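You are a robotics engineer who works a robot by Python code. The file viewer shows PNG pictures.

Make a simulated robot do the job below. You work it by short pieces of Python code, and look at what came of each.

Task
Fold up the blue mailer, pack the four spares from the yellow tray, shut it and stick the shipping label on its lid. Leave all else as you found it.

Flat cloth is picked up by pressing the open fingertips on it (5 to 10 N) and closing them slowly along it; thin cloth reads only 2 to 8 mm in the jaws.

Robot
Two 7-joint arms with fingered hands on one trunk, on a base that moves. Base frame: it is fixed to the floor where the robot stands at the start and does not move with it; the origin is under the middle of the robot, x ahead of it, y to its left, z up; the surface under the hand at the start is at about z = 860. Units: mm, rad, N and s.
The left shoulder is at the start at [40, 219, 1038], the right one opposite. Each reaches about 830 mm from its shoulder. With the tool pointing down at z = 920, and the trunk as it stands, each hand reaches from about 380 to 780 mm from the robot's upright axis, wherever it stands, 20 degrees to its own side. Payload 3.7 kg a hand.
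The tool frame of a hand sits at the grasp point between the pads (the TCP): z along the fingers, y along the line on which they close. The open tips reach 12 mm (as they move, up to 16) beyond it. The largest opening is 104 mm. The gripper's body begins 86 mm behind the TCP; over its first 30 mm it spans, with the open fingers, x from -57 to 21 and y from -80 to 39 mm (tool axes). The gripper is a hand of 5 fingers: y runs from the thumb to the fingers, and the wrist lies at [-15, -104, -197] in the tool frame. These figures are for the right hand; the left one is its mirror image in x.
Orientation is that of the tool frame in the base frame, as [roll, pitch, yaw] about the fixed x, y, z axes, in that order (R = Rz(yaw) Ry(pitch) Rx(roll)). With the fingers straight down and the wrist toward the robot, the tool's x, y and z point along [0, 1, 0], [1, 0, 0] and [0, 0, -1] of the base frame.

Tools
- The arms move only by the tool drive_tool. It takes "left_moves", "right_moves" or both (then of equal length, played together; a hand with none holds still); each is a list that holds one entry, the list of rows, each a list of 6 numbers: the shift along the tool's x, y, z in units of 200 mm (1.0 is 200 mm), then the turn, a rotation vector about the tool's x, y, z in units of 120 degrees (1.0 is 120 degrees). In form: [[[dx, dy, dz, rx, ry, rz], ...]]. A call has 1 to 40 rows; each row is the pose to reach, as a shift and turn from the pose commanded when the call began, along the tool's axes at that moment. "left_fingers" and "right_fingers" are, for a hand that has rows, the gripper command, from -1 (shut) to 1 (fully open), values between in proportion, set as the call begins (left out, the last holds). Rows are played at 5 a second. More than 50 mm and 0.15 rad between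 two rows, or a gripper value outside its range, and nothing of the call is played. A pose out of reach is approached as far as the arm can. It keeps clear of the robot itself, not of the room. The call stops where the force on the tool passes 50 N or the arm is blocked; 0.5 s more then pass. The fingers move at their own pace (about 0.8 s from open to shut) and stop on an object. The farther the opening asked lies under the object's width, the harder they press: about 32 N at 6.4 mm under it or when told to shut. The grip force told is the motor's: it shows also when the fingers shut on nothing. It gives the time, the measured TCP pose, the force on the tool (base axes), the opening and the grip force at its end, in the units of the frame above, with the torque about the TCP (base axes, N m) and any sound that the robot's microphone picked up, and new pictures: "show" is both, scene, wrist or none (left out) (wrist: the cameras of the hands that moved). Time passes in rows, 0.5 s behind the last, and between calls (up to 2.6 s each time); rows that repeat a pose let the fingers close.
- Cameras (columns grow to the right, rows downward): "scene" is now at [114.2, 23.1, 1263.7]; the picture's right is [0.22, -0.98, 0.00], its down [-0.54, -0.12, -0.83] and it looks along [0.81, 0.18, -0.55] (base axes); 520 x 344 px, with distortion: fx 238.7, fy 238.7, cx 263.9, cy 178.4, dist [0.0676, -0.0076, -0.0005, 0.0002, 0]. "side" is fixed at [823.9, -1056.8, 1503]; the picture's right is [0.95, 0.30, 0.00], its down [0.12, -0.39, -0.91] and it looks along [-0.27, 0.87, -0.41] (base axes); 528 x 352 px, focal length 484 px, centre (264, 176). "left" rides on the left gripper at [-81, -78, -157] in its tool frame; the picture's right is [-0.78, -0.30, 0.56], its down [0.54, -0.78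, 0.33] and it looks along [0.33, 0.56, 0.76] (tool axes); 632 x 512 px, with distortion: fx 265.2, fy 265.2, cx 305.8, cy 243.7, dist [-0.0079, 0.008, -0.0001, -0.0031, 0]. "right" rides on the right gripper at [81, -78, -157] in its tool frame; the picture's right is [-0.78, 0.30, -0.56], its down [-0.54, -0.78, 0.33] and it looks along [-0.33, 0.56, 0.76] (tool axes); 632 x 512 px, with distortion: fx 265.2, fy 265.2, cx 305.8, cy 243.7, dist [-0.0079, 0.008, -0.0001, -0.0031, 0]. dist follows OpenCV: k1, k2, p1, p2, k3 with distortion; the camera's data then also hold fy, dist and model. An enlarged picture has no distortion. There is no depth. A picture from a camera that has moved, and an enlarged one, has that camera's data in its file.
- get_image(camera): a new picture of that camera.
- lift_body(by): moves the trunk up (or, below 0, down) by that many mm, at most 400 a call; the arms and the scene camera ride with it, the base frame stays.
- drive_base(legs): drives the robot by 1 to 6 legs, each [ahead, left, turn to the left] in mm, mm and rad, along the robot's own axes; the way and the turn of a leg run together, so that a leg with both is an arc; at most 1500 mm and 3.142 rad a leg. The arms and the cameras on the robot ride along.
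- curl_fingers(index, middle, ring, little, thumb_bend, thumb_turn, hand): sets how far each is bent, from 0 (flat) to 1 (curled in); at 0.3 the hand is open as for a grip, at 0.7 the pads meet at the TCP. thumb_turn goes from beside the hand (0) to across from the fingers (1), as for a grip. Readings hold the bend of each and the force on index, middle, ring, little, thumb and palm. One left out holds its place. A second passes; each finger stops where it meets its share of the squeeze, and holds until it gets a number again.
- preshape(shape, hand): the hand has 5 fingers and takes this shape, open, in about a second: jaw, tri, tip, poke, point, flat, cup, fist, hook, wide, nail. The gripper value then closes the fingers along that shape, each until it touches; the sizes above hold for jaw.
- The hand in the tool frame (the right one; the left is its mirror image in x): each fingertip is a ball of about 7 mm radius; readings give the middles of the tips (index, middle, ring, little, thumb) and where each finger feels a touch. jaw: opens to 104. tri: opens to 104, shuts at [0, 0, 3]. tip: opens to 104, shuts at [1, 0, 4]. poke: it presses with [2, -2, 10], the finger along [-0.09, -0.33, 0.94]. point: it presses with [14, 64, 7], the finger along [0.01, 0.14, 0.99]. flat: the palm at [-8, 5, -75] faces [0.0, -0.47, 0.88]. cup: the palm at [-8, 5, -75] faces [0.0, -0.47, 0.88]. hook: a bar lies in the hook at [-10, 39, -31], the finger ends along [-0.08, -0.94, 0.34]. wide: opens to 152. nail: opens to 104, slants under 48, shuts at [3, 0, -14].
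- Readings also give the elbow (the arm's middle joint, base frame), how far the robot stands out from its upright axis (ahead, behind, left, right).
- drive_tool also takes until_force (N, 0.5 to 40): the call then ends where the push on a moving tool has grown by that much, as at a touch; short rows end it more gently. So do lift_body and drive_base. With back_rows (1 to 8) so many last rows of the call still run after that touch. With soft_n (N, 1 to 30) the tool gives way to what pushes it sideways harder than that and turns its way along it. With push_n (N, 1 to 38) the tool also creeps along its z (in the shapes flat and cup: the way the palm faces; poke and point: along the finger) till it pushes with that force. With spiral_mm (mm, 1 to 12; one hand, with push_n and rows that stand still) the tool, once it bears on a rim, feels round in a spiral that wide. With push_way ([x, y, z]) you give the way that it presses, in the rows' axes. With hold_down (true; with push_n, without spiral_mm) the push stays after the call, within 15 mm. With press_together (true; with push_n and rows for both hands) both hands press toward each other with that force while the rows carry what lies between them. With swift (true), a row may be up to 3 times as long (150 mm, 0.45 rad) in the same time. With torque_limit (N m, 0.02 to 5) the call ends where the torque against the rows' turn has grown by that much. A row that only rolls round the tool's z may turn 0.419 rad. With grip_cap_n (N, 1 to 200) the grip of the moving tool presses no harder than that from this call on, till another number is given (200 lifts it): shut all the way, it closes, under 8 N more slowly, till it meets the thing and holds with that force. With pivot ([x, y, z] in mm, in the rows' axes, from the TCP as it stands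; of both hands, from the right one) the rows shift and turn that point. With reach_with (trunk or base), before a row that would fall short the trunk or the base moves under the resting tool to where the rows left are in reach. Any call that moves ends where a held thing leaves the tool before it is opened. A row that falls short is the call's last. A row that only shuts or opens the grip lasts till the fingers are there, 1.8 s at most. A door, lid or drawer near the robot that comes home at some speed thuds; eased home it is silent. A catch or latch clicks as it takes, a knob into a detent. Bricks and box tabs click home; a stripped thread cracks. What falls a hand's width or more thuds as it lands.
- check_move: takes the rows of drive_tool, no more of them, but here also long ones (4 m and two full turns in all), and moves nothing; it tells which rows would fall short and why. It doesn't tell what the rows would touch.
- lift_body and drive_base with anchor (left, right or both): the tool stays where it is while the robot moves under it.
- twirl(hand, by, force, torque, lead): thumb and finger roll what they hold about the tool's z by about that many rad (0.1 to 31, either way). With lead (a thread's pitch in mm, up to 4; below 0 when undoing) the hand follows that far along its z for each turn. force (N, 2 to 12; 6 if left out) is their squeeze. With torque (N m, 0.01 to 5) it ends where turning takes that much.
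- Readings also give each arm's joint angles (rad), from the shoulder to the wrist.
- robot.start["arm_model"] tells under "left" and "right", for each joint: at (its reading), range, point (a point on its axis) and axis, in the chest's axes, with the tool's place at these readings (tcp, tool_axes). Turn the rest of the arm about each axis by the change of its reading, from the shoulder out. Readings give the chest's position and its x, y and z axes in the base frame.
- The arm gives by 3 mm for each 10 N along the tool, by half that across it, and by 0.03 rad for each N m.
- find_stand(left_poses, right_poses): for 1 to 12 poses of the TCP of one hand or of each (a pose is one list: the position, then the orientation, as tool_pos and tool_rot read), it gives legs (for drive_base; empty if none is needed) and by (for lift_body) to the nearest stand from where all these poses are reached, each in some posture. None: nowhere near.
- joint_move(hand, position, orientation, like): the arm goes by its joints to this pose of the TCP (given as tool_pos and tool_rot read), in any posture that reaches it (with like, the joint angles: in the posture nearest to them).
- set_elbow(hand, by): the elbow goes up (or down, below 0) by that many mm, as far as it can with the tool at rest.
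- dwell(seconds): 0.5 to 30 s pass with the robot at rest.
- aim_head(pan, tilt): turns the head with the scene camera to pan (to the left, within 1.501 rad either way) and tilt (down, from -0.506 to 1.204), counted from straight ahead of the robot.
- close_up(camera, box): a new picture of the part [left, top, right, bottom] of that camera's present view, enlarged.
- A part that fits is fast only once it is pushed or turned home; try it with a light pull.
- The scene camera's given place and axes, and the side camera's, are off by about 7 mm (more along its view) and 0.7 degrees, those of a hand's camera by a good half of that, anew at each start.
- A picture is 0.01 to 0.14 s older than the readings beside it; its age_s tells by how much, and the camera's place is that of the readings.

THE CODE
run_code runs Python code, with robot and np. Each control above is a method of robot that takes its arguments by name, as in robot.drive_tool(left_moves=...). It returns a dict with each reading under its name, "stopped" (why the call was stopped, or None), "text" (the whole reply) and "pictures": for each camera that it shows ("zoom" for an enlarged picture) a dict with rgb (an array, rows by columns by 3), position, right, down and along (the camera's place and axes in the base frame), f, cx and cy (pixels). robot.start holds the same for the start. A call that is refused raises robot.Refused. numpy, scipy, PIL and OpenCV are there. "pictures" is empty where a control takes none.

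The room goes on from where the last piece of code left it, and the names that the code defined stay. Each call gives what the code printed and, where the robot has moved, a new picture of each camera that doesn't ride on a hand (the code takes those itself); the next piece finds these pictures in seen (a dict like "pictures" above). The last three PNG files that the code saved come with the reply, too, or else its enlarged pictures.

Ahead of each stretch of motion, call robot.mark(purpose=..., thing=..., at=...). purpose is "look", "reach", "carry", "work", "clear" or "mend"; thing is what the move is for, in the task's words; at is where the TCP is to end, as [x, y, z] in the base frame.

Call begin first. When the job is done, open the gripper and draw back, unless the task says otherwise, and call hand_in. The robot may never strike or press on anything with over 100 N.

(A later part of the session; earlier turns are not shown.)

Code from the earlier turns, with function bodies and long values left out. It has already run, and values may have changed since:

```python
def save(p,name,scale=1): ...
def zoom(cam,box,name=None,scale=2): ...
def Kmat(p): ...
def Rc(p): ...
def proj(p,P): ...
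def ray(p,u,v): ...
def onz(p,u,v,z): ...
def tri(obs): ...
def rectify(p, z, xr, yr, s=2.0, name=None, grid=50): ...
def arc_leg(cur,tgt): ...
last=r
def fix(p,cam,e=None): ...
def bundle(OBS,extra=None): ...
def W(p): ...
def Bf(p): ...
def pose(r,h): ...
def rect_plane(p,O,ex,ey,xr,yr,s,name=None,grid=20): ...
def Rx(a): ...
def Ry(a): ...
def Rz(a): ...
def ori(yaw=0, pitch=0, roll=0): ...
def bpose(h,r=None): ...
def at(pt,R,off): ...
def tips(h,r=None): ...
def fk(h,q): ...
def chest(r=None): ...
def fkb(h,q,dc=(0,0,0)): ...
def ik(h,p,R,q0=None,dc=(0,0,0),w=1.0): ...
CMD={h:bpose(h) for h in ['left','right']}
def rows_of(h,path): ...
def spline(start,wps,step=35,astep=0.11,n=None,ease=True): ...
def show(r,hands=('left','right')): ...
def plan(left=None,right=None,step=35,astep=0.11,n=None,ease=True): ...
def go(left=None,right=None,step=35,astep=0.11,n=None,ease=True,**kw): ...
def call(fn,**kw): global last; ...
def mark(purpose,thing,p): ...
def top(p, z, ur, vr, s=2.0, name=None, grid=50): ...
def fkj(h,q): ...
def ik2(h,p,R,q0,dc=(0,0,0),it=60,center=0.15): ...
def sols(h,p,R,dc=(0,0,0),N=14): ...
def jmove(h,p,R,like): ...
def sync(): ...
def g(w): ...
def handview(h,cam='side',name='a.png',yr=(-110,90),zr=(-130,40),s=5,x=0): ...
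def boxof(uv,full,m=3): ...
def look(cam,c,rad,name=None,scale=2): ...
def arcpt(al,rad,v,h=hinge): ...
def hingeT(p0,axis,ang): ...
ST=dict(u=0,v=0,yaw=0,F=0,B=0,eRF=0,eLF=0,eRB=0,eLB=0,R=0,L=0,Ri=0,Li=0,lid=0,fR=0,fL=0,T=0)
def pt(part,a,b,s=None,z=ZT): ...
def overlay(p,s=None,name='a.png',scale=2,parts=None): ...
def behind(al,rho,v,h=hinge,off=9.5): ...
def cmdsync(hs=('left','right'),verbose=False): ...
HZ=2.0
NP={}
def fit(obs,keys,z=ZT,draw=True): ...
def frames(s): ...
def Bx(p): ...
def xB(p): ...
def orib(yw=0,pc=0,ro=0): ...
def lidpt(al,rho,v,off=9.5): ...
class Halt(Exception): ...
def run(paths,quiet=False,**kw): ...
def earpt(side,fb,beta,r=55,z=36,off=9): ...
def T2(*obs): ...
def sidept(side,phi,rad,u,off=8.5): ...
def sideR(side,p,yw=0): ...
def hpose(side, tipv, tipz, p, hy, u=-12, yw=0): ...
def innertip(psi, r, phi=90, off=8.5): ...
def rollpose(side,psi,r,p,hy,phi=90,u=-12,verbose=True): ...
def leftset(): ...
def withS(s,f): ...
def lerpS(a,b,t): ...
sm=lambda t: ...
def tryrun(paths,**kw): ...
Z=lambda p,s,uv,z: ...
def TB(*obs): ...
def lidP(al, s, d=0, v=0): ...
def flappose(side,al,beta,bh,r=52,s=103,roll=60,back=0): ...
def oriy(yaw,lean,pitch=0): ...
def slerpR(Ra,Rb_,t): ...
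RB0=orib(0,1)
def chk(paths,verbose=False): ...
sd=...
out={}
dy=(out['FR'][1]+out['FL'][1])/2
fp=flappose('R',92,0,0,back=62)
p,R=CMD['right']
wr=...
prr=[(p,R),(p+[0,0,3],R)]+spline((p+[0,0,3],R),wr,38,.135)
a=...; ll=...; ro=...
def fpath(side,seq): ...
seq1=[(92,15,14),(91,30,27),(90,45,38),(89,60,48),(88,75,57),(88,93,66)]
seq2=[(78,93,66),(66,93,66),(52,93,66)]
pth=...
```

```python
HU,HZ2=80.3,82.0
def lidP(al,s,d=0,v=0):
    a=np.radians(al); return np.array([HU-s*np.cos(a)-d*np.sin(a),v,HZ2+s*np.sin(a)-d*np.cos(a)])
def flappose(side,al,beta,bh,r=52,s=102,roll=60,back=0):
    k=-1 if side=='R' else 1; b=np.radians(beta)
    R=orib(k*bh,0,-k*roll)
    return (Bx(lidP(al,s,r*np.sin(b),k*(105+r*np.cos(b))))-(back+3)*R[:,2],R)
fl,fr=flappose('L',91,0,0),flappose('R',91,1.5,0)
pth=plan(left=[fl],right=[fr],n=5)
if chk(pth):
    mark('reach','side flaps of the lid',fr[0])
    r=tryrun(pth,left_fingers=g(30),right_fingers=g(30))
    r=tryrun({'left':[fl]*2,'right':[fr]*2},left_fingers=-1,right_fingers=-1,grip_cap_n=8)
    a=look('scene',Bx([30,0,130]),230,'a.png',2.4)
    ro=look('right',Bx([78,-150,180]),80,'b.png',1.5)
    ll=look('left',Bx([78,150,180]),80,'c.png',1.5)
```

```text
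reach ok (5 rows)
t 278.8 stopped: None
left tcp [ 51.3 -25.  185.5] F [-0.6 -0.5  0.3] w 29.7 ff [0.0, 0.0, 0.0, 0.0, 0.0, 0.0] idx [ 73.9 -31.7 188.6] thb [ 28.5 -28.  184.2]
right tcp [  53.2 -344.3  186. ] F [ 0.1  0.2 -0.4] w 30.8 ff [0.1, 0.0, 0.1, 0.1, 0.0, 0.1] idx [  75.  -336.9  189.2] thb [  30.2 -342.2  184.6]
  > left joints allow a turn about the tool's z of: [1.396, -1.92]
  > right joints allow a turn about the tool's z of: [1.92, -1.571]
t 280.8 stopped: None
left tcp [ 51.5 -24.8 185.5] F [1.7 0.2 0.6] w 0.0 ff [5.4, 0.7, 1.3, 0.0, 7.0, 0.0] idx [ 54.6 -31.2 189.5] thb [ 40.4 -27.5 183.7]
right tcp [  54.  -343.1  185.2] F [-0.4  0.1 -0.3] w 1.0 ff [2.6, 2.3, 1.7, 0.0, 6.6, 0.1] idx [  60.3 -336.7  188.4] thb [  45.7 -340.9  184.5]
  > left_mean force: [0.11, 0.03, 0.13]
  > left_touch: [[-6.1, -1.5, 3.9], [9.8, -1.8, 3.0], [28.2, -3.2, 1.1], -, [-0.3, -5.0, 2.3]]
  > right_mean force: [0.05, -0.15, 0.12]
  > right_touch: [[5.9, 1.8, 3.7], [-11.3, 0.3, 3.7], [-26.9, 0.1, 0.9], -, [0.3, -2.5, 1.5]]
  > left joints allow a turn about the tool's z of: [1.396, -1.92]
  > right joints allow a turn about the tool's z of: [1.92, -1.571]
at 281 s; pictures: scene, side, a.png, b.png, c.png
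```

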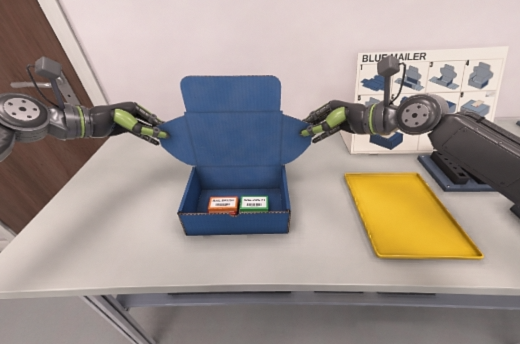

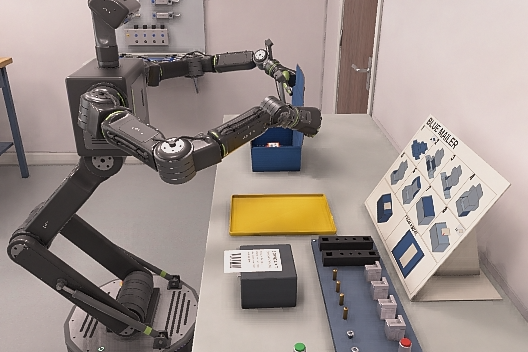

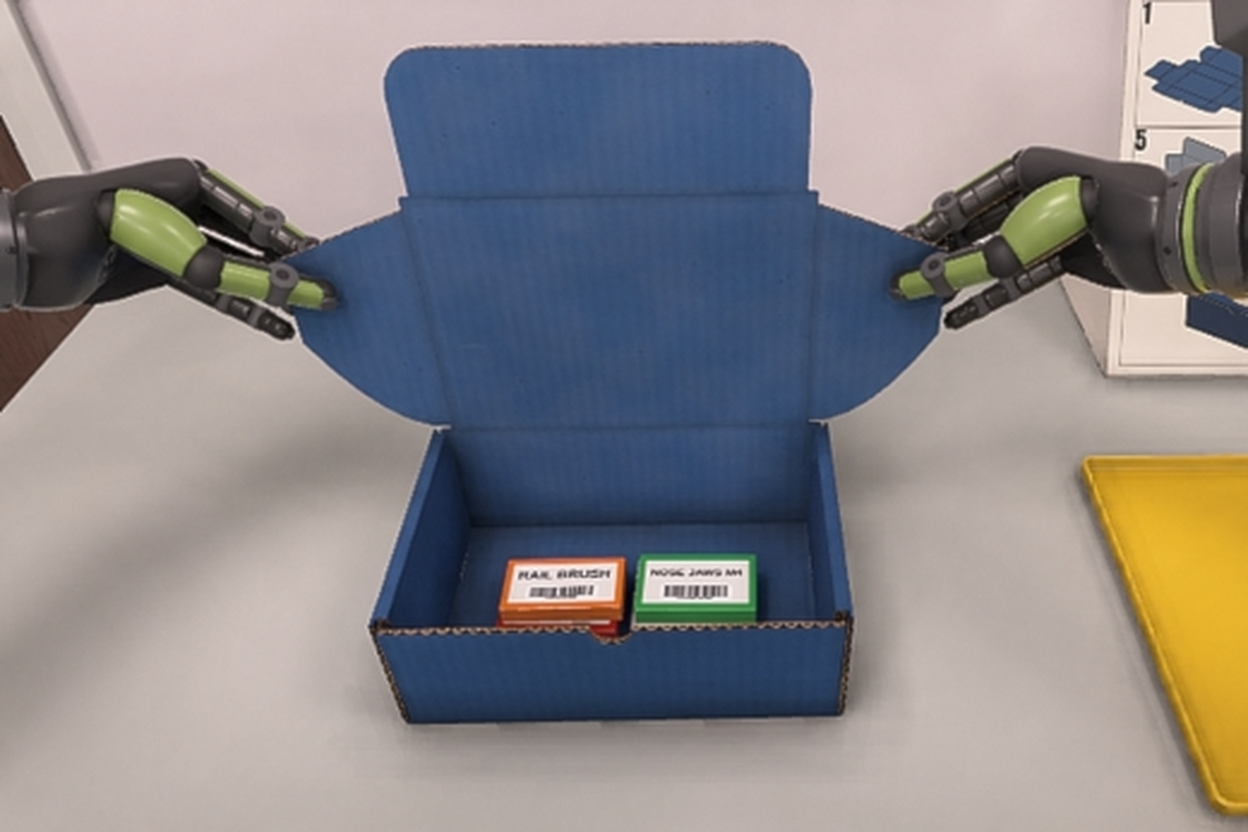

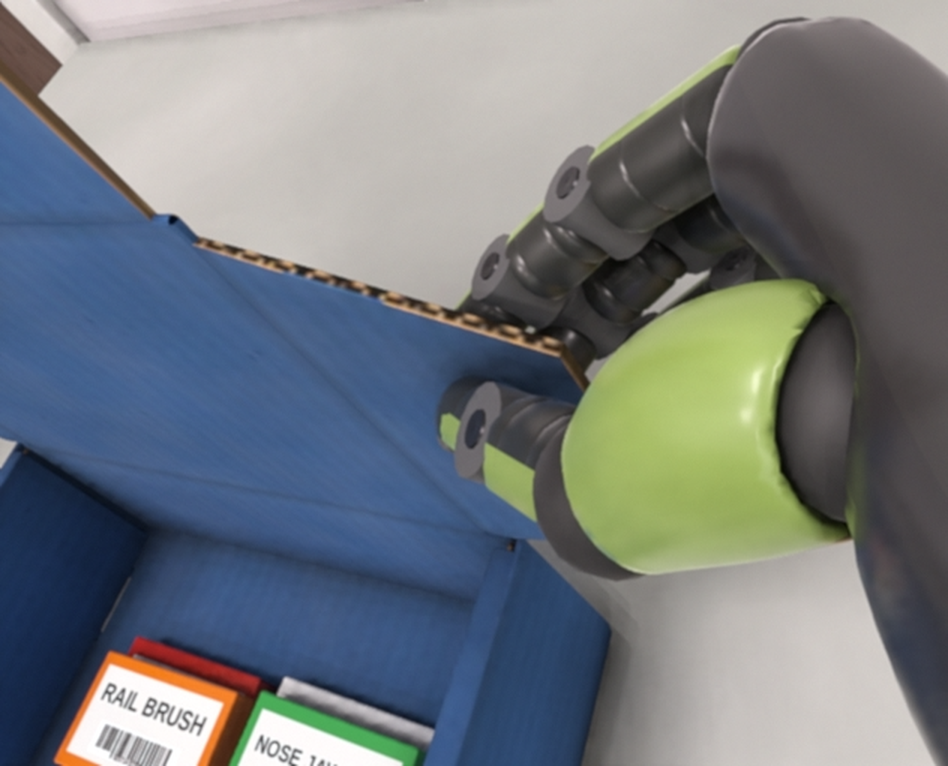

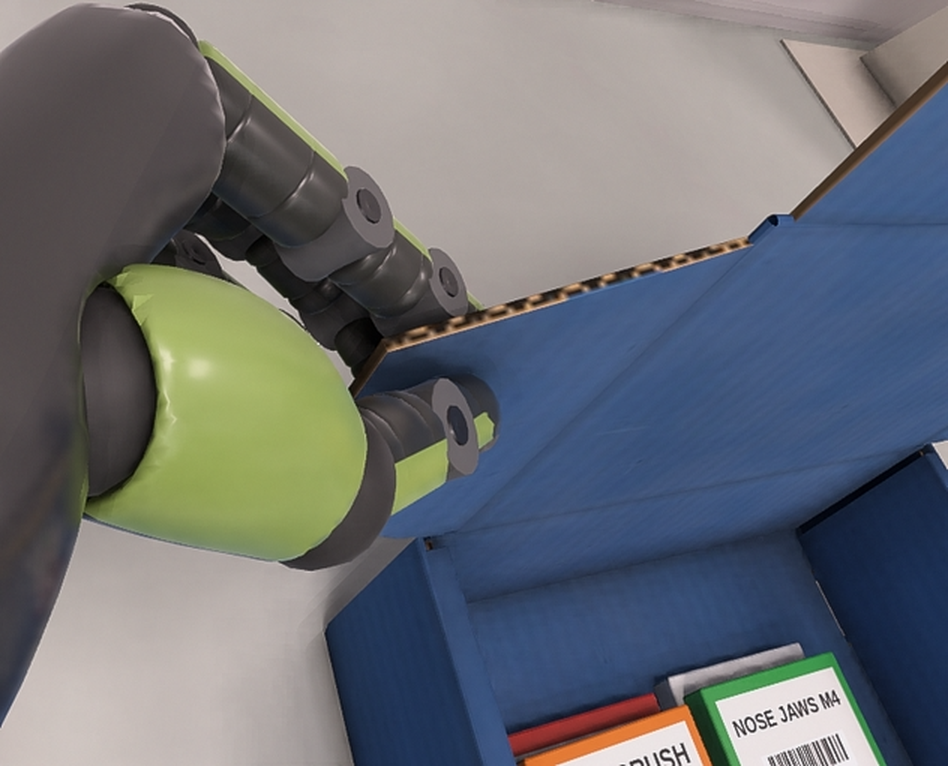

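```python
seqR=[(91,15,14),(91,30,28),(91,45,40),(90,60,51),(90,76,60),(89,93,68)]
seqL=[(91,14,14),(91,28,28),(91,43,40),(90,58,51),(90,74,60),(89,91,68)]
pth=plan(left=fpath('L',seqL),right=fpath('R',seqR),step=14,astep=.09)
if chk(pth):
    mark('work','side flaps of the lid',pth['right'][-1][0])
    r=tryrun(pth)
    print(last['left_joint angles'],last['right_joint angles'])
    a=look('scene',Bx([30,0,130]),200,'a.png',2.4)
    ro=look('right',Bx([40,-90,150]),110,'b.png',1.5)
    ll=look('left',Bx([40,90,150]),110,'c.png',1.5)
```

```text
reach ok (15 rows)
t 284.3 stopped: None
left tcp [ -7.3 -78.1 185.7] F [-0.3  4.7  2.2] w 0.0 ff [12.6, 0.7, 0.0, 0.1, 8.0, 0.0] idx [  2.5 -75.7 190.2] thb [ -7.6 -88.3 185.9]
right tcp [  -3.9 -291.7  187.5] F [-1.  -5.3  0.9] w 1.5 ff [10.1, 3.5, 0.0, 0.0, 7.3, 0.0] idx [   6.  -297.4  190.8] thb [  -5.1 -283.6  186.6]
  > left_touch: [[-8.0, 0.6, 5.8], [10.1, -2.4, 4.0], -, -, [0.1, -4.3, 0.0]]
  > right_touch: [[6.1, 5.9, 6.5], [-8.8, 2.7, 8.5], -, -, [-0.5, -10.7, -19.8]]
  > left joints allow a turn about the tool's z of: [2.094, -0.524]
  > right joints allow a turn about the tool's z of: [0.175, -6.283]
[1.534, 0.775, -1.463, 2.201, 0.419, -1.801, 2.817] [1.389, 0.3, -1.319, 1.97, 0.248, -2.021, 2.724]
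at 284 s; pictures: scene, side, a.png, b.png, c.png
```

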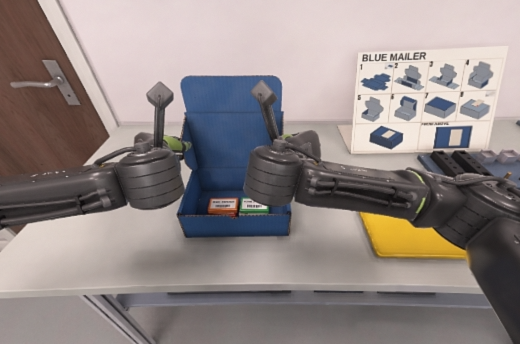

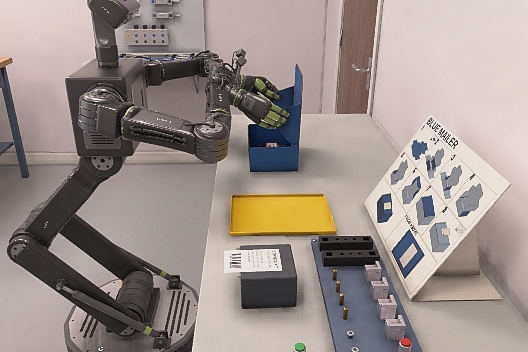

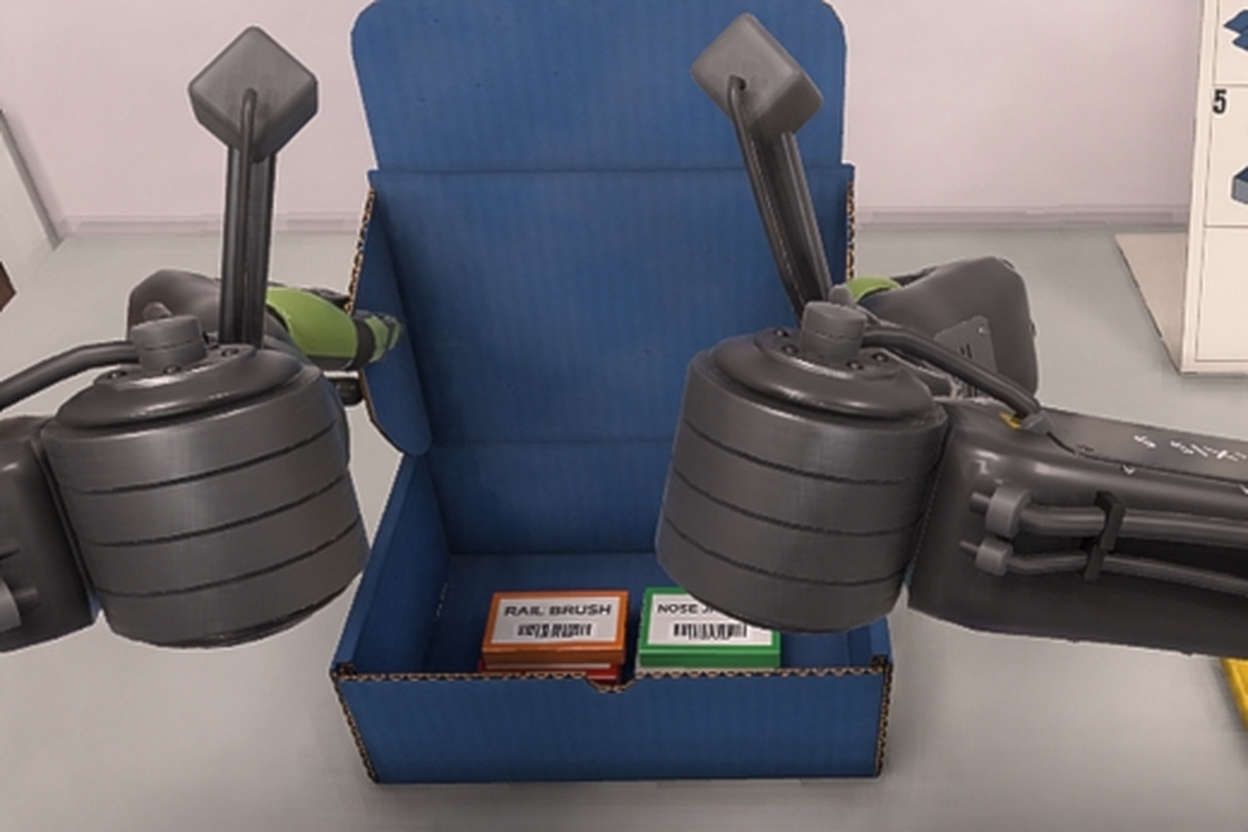

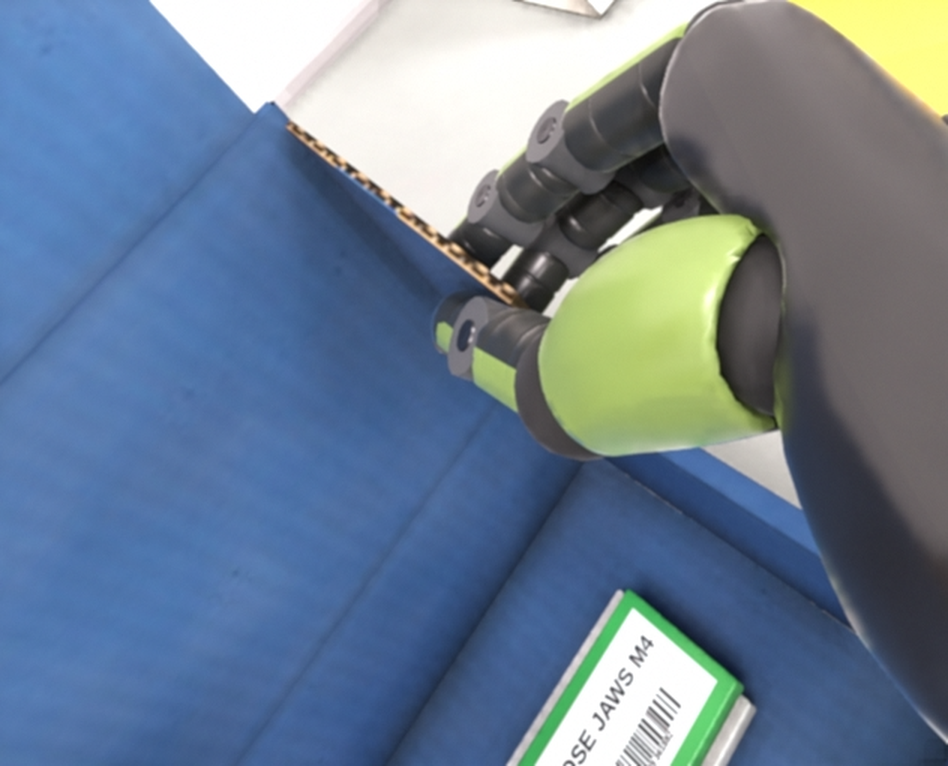

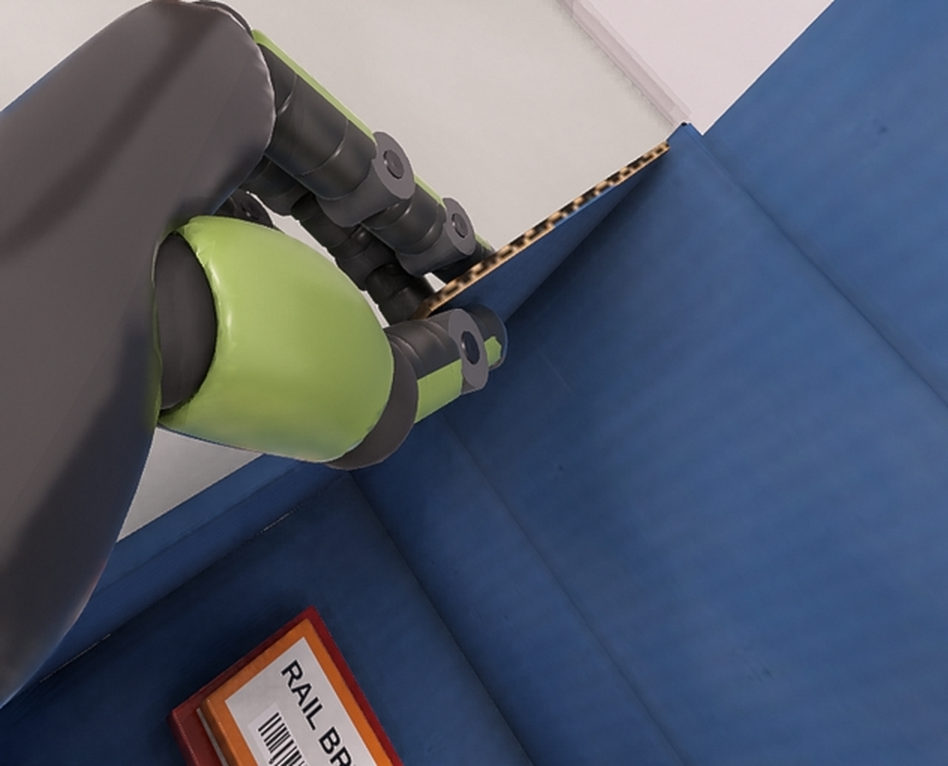

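```python
ST.update(fR=92,fL=92)
NP['fR3']=('fR',301,-105); NP['fL3']=('fL',301,105)
sd=look('side',Bx([20,-100,140]),140,'b.png',2.4)
fit([(a,2.4,dict(bLF=(376,781),bRF=(880,774),nL=(585,679),nR=(637,678),lidL=(368,171),lidR=(852,165),fwL=(337,680),fL1=(372,419))),(ro,1.5,dict(fR2=(520,303),lidR=(271,104))),(ll,1.5,dict(fL2=(419,316),lidL=(686,125)))],['u','v','yaw','F','B','lid','fR','fL'],z=HZ)
overlay(a,name='a.png',scale=2.4,parts=['base','F','lid','fL','fR','T','B'])
print([xB(t).round(1) for t in tips('left')]); print([xB(t).round(1) for t in tips('right')])
print(xB(CMD['left'][0]),xB(bpose('left')[0]),xB(CMD['right'][0]),xB(bpose('right')[0]))
overlay(ro,name='c.png',scale=1.5,parts=['lid','fR'])
```

```text
{'u': -32.4, 'v': -186.8, 'yaw': 0.5, 'F': 86.0, 'B': 90.4, 'lid': -2.3, 'fR': 92.3, 'fL': 88.7} rms mm 1.32 max 5.3
[array([ 35.9, 110.8, 190.2]), array([ 22.8, 113.3, 175.2]), array([ 13.1, 113.9, 162.2]), array([ -2.9, 121.5, 154.2]), array([ 25.6,  98.3, 185.9])]
[array([  37.5, -110.9,  190.8]), array([  28.5, -111.6,  176.3]), array([  15.8, -114.1,  164.6]), array([  -0.2, -118.8,  156.4]), array([ 26.4, -97. , 186.6])]
[ 26.6 106.3 184.6] [ 26.  108.5 185.7] [  27.7 -102.   184.6] [  27.6 -105.2  187.5]
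at 284 s; pictures: b.png, a.png, c.png
```

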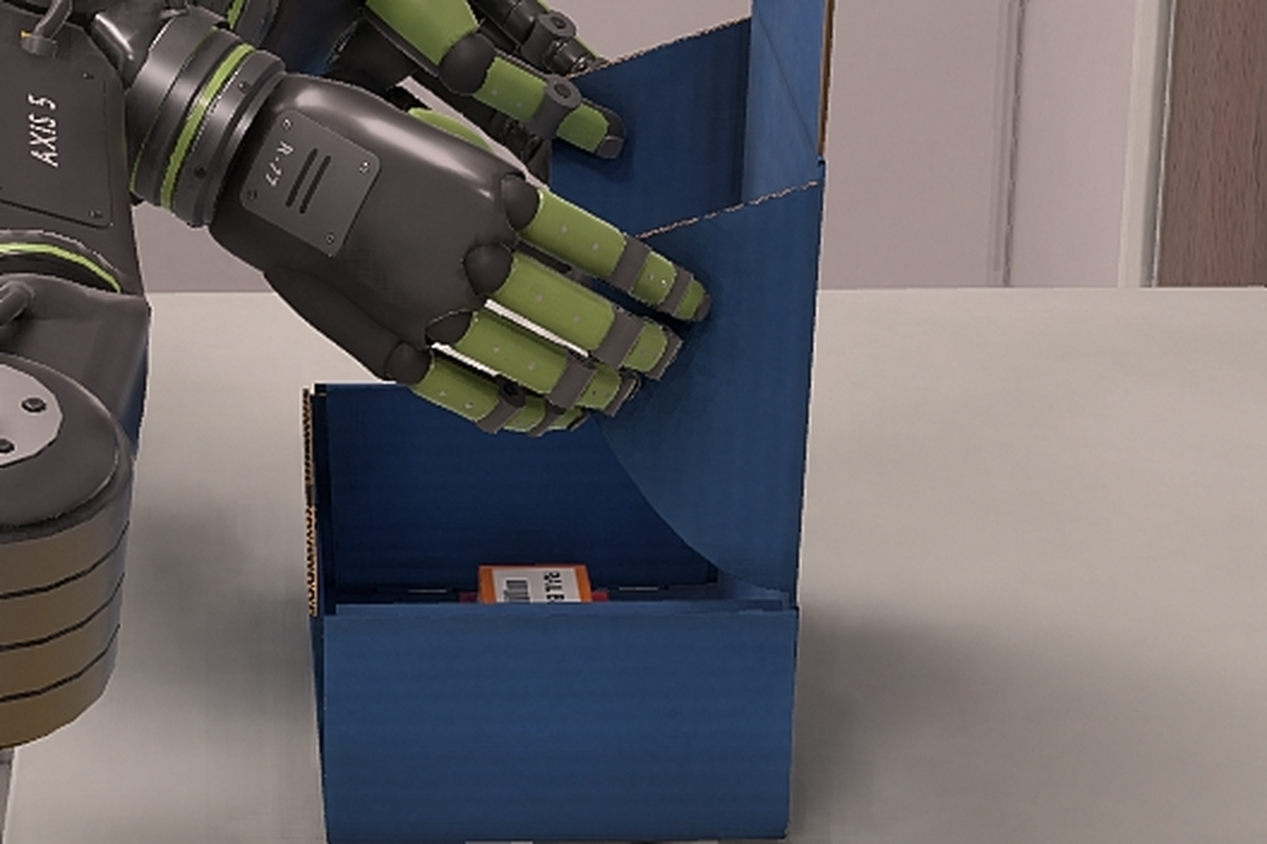

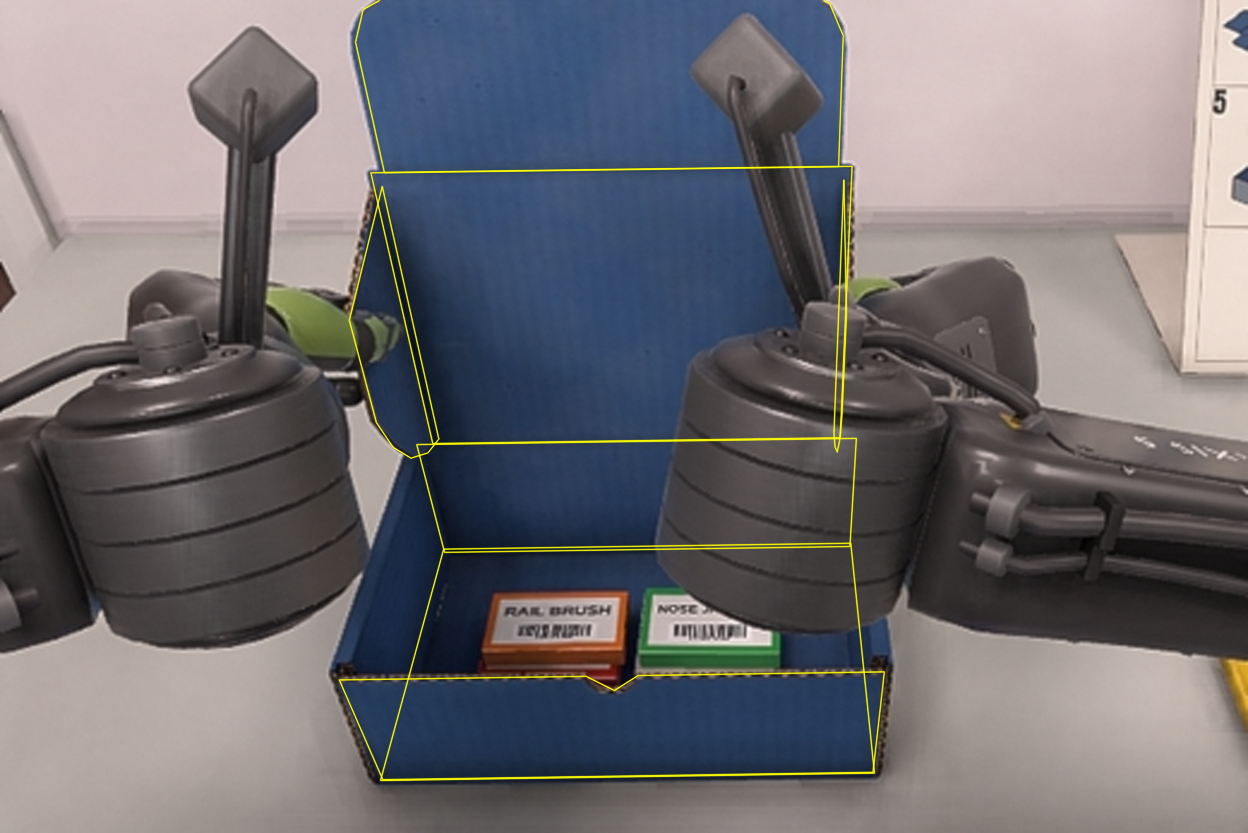

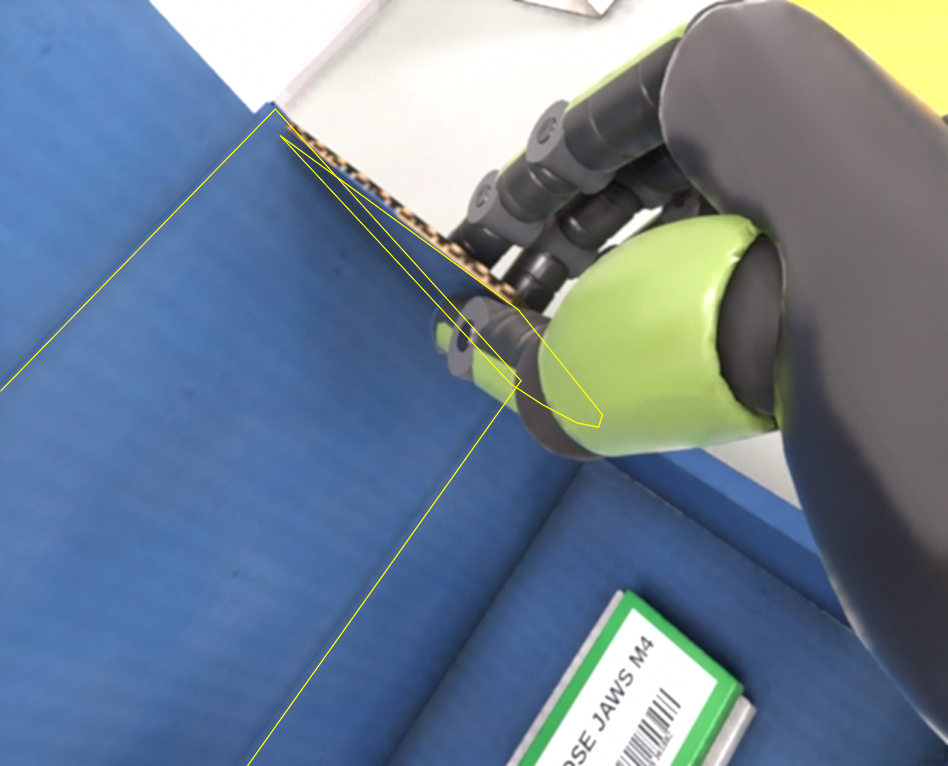

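```python
ST.update(u=-30,v=-186.2,yaw=0.7)
seqR=[(84,95,67),(74,95,67),(64,95,66),(54,94,66)]
seqL=[(84,93,68),(74,93,67),(64,93,66),(54,92,66)]
pth=plan(left=fpath('L',seqL),right=fpath('R',seqR),step=10,astep=.09)
if chk(pth):
    mark('work','lid of the blue mailer',pth['right'][-1][0])
    r=tryrun(pth)
    print(last['left_joint angles'],last['right_joint angles'])
    sd=look('side',Bx([20,-100,140]),140,'a.png',2.4)
    ro=look('right',Bx([10,-90,110]),110,'b.png',1.5)
    ll=look('left',Bx([10,90,110]),110,'c.png',1.5)
```

```text
right hand would fall short: row 9 (row 9: joint 6, 7 at its end (1 is at the shoulder); short by 8.0 mm and 0.0 rad; another posture of the arm reaches the last pose; with reach_with the robot looks for a place from which the rows are in reach)
left fingertips at the last pose, as now bent (base frame): [[337.0, 524.0, 998.0], [325.0, 523.0, 984.0], [315.0, 522.0, 970.0], [297.0, 524.0, 963.0], [332.0, 509.0, 995.0]]
right fingertips at the last pose, as now bent (base frame): [[412.0, 325.0, 997.0], [403.0, 320.0, 983.0], [393.0, 313.0, 972.0], [380.0, 302.0, 964.0], [396.0, 333.0, 994.0]]
at 284 s; pictures: scene, side
```

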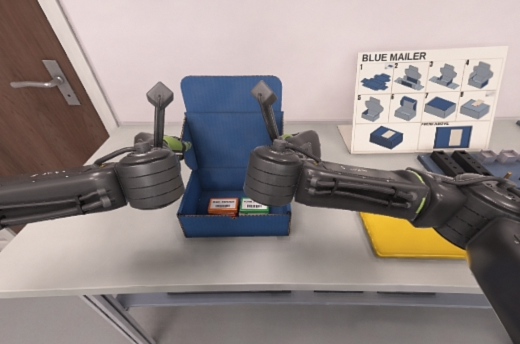

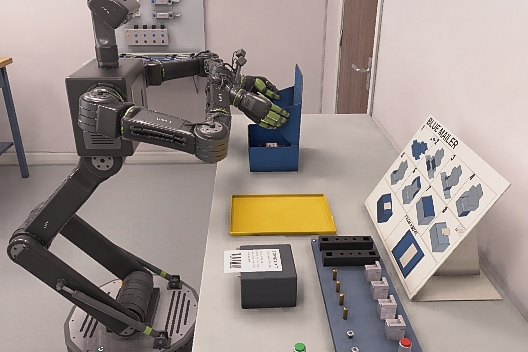

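```python
def lowpath(rollR,bhR,rollL,bhL,aend=54):
    fs=(0.15,0.43,0.72,1.0)
    R_=[flappose('R',89+(aend-89)*f,95,68+(bhR-68)*f,roll=60+(rollR-60)*f) for f in fs]
    L_=[flappose('L',89+(aend-89)*f,93,68+(bhL-68)*f,roll=60+(rollL-60)*f) for f in fs]
    return plan(left=L_,right=R_,step=10,astep=.09)
for rl,bh in [(70,66),(52,66),(60,62),(70,62),(52,62),(45,64)]:
    pth=lowpath(rl,bh,rl,bh); r=robot.check_move(**{h+'_moves':[rows_of(h,p)] for h,p in pth.items()}); print(rl,bh,[l[:150] for l in r['text'].split('\n') if 'fingertips' not in l])
```

```text
70 66 ['right hand would fall short: row 7, 8, 9 (row 7: joint 6, 7 at its end (1 is at the shoulder); short by 9.0 mm and 0.017 rad; another posture of the a']
52 66 ['every row is in reach']
60 62 ['every row is in reach']
70 62 ['every row is in reach']
52 62 ['every row is in reach']
45 64 ['every row is in reach']
at 284 s; pictures: scene, side
```

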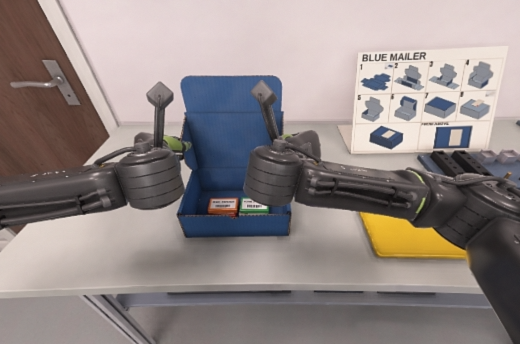

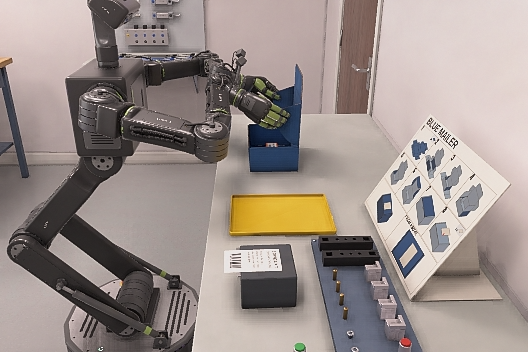

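```python
pth=lowpath(60,62,60,65)
if chk(pth):
    mark('work','lid of the blue mailer',pth['right'][-1][0])
    r=tryrun(pth)
    print(last['left_joint angles'],last['right_joint angles'])
    sd=look('side',Bx([20,-100,140]),140,'a.png',2.4)
    ro=look('right',Bx([10,-90,110]),110,'b.png',1.5)
    ll=look('left',Bx([10,90,110]),110,'c.png',1.5)
```

```text
reach ok (9 rows)
t 286.6 stopped: None
left tcp [-57.9 -80.  139.1] F [-2.   6.1  4.7] w 0.0 ff [14.5, 0.6, 0.0, 0.1, 9.5, 0.1] idx [-49.  -76.9 143.1] thb [-59.5 -91.2 137.5]
right tcp [ -54.5 -291.6  137.3] F [-2.2 -4.5  3.1] w 2.3 ff [9.8, 3.8, 0.0, 0.0, 8.0, 0.0] idx [ -43.5 -297.7  140.7] thb [ -56.7 -282.5  135.5]
  > left_touch: [[-7.8, 2.9, 7.1], [10.2, -2.3, 4.8], -, -, [1.3, -13.2, -18.9]]
  > right_touch: [[7.1, 6.5, 6.0], [-7.1, 5.7, 11.1], -, -, [-2.2, -12.6, -21.3]]
  > left joints allow a turn about the tool's z of: [2.269, -0.349]
  > right joints allow a turn about the tool's z of: [0.175, -3.491]
[1.405, 0.833, -1.525, 2.384, 0.274, -1.845, 2.899] [1.33, 0.377, -1.47, 2.175, 0.194, -2.018, 2.854]
at 287 s; pictures: scene, side, a.png, b.png, c.png
```

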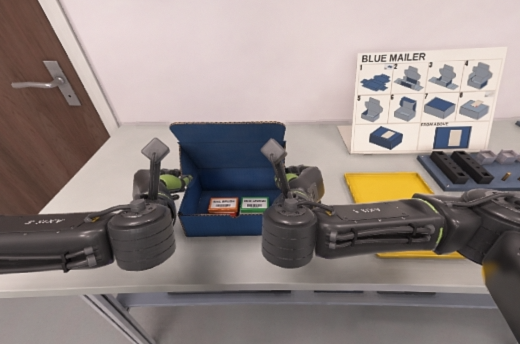

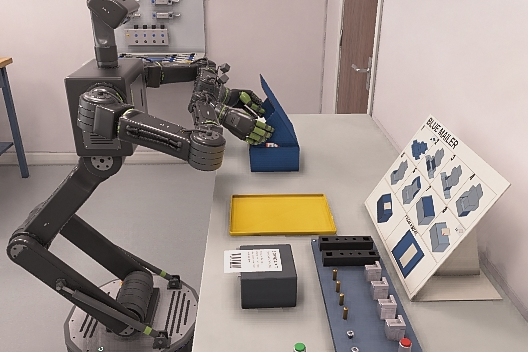

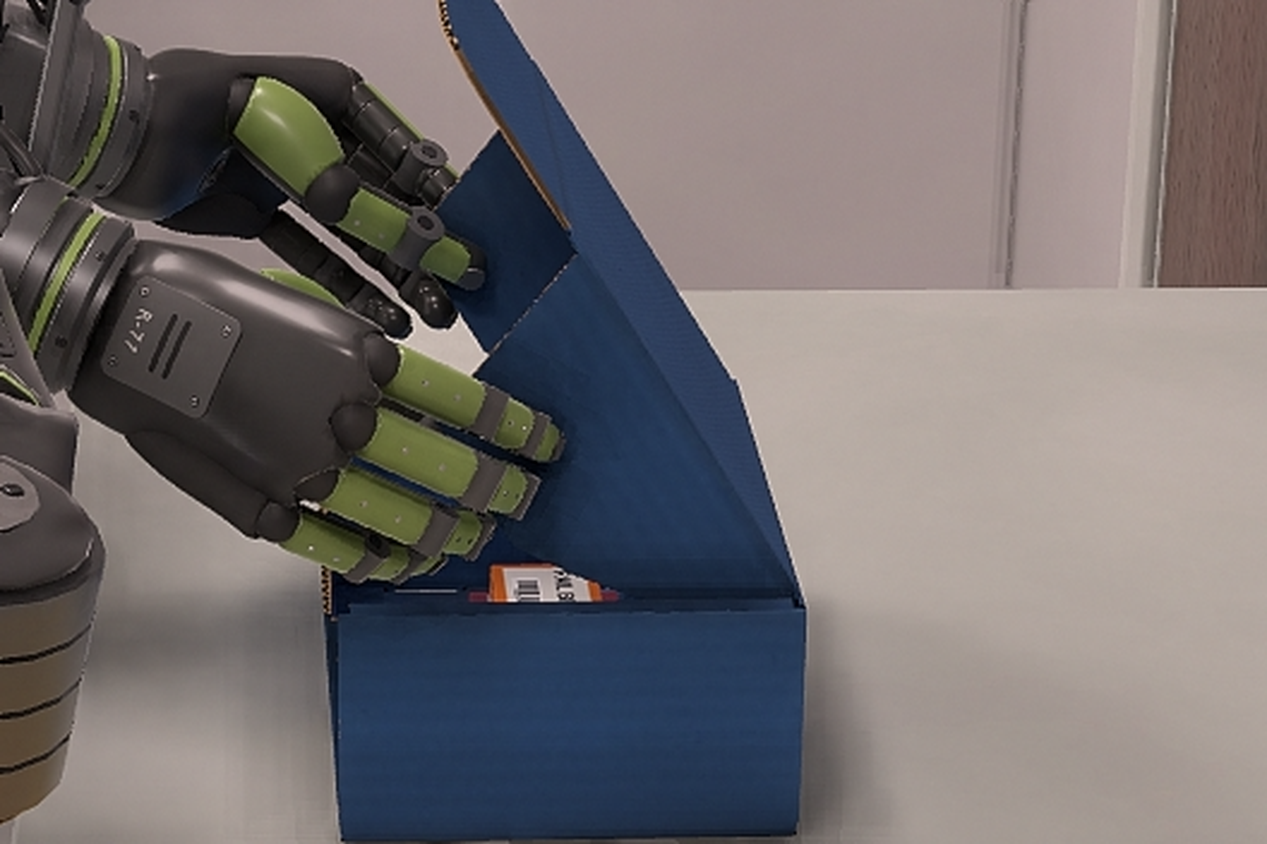

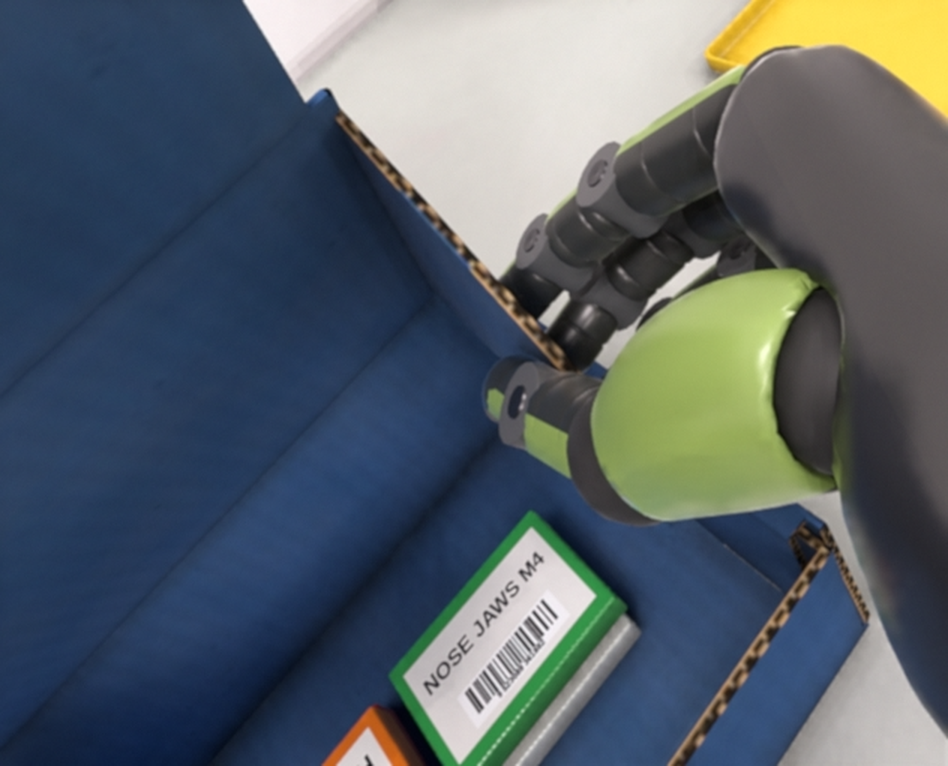

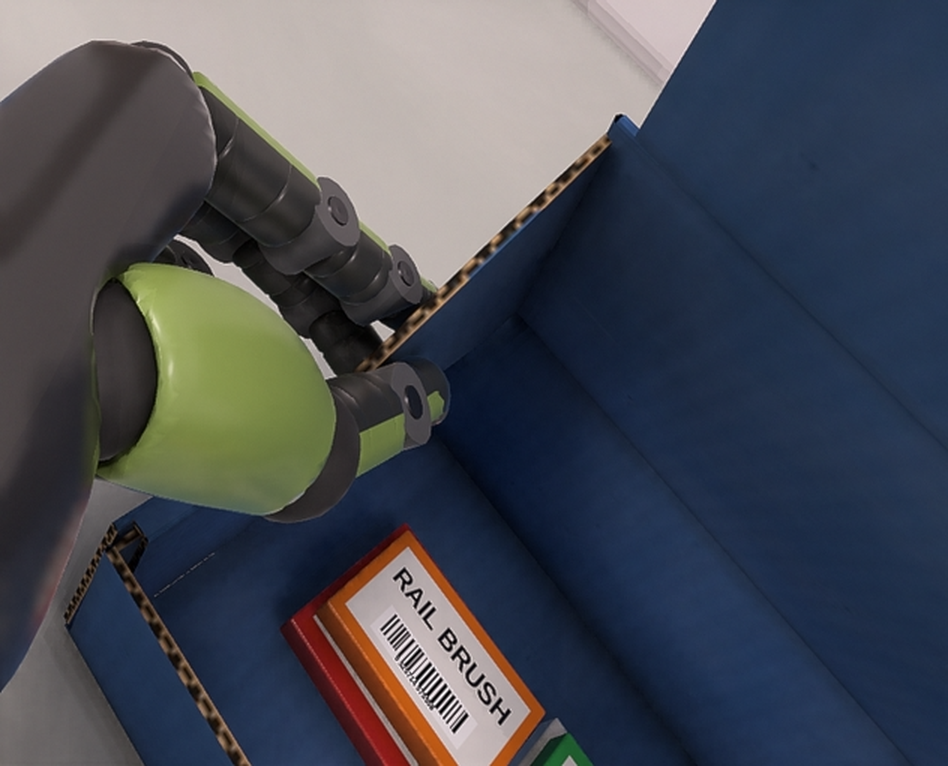

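```python
a=look('scene',Bx([45,108,85]),55,'a.png',2)
b_=look('right',Bx([40,108,85]),70,'b.png',1.5)
c_=look('left',Bx([40,-108,85]),70,'c.png',1.5)
```

```text
at 287 s; pictures: a.png, b.png, c.png
```

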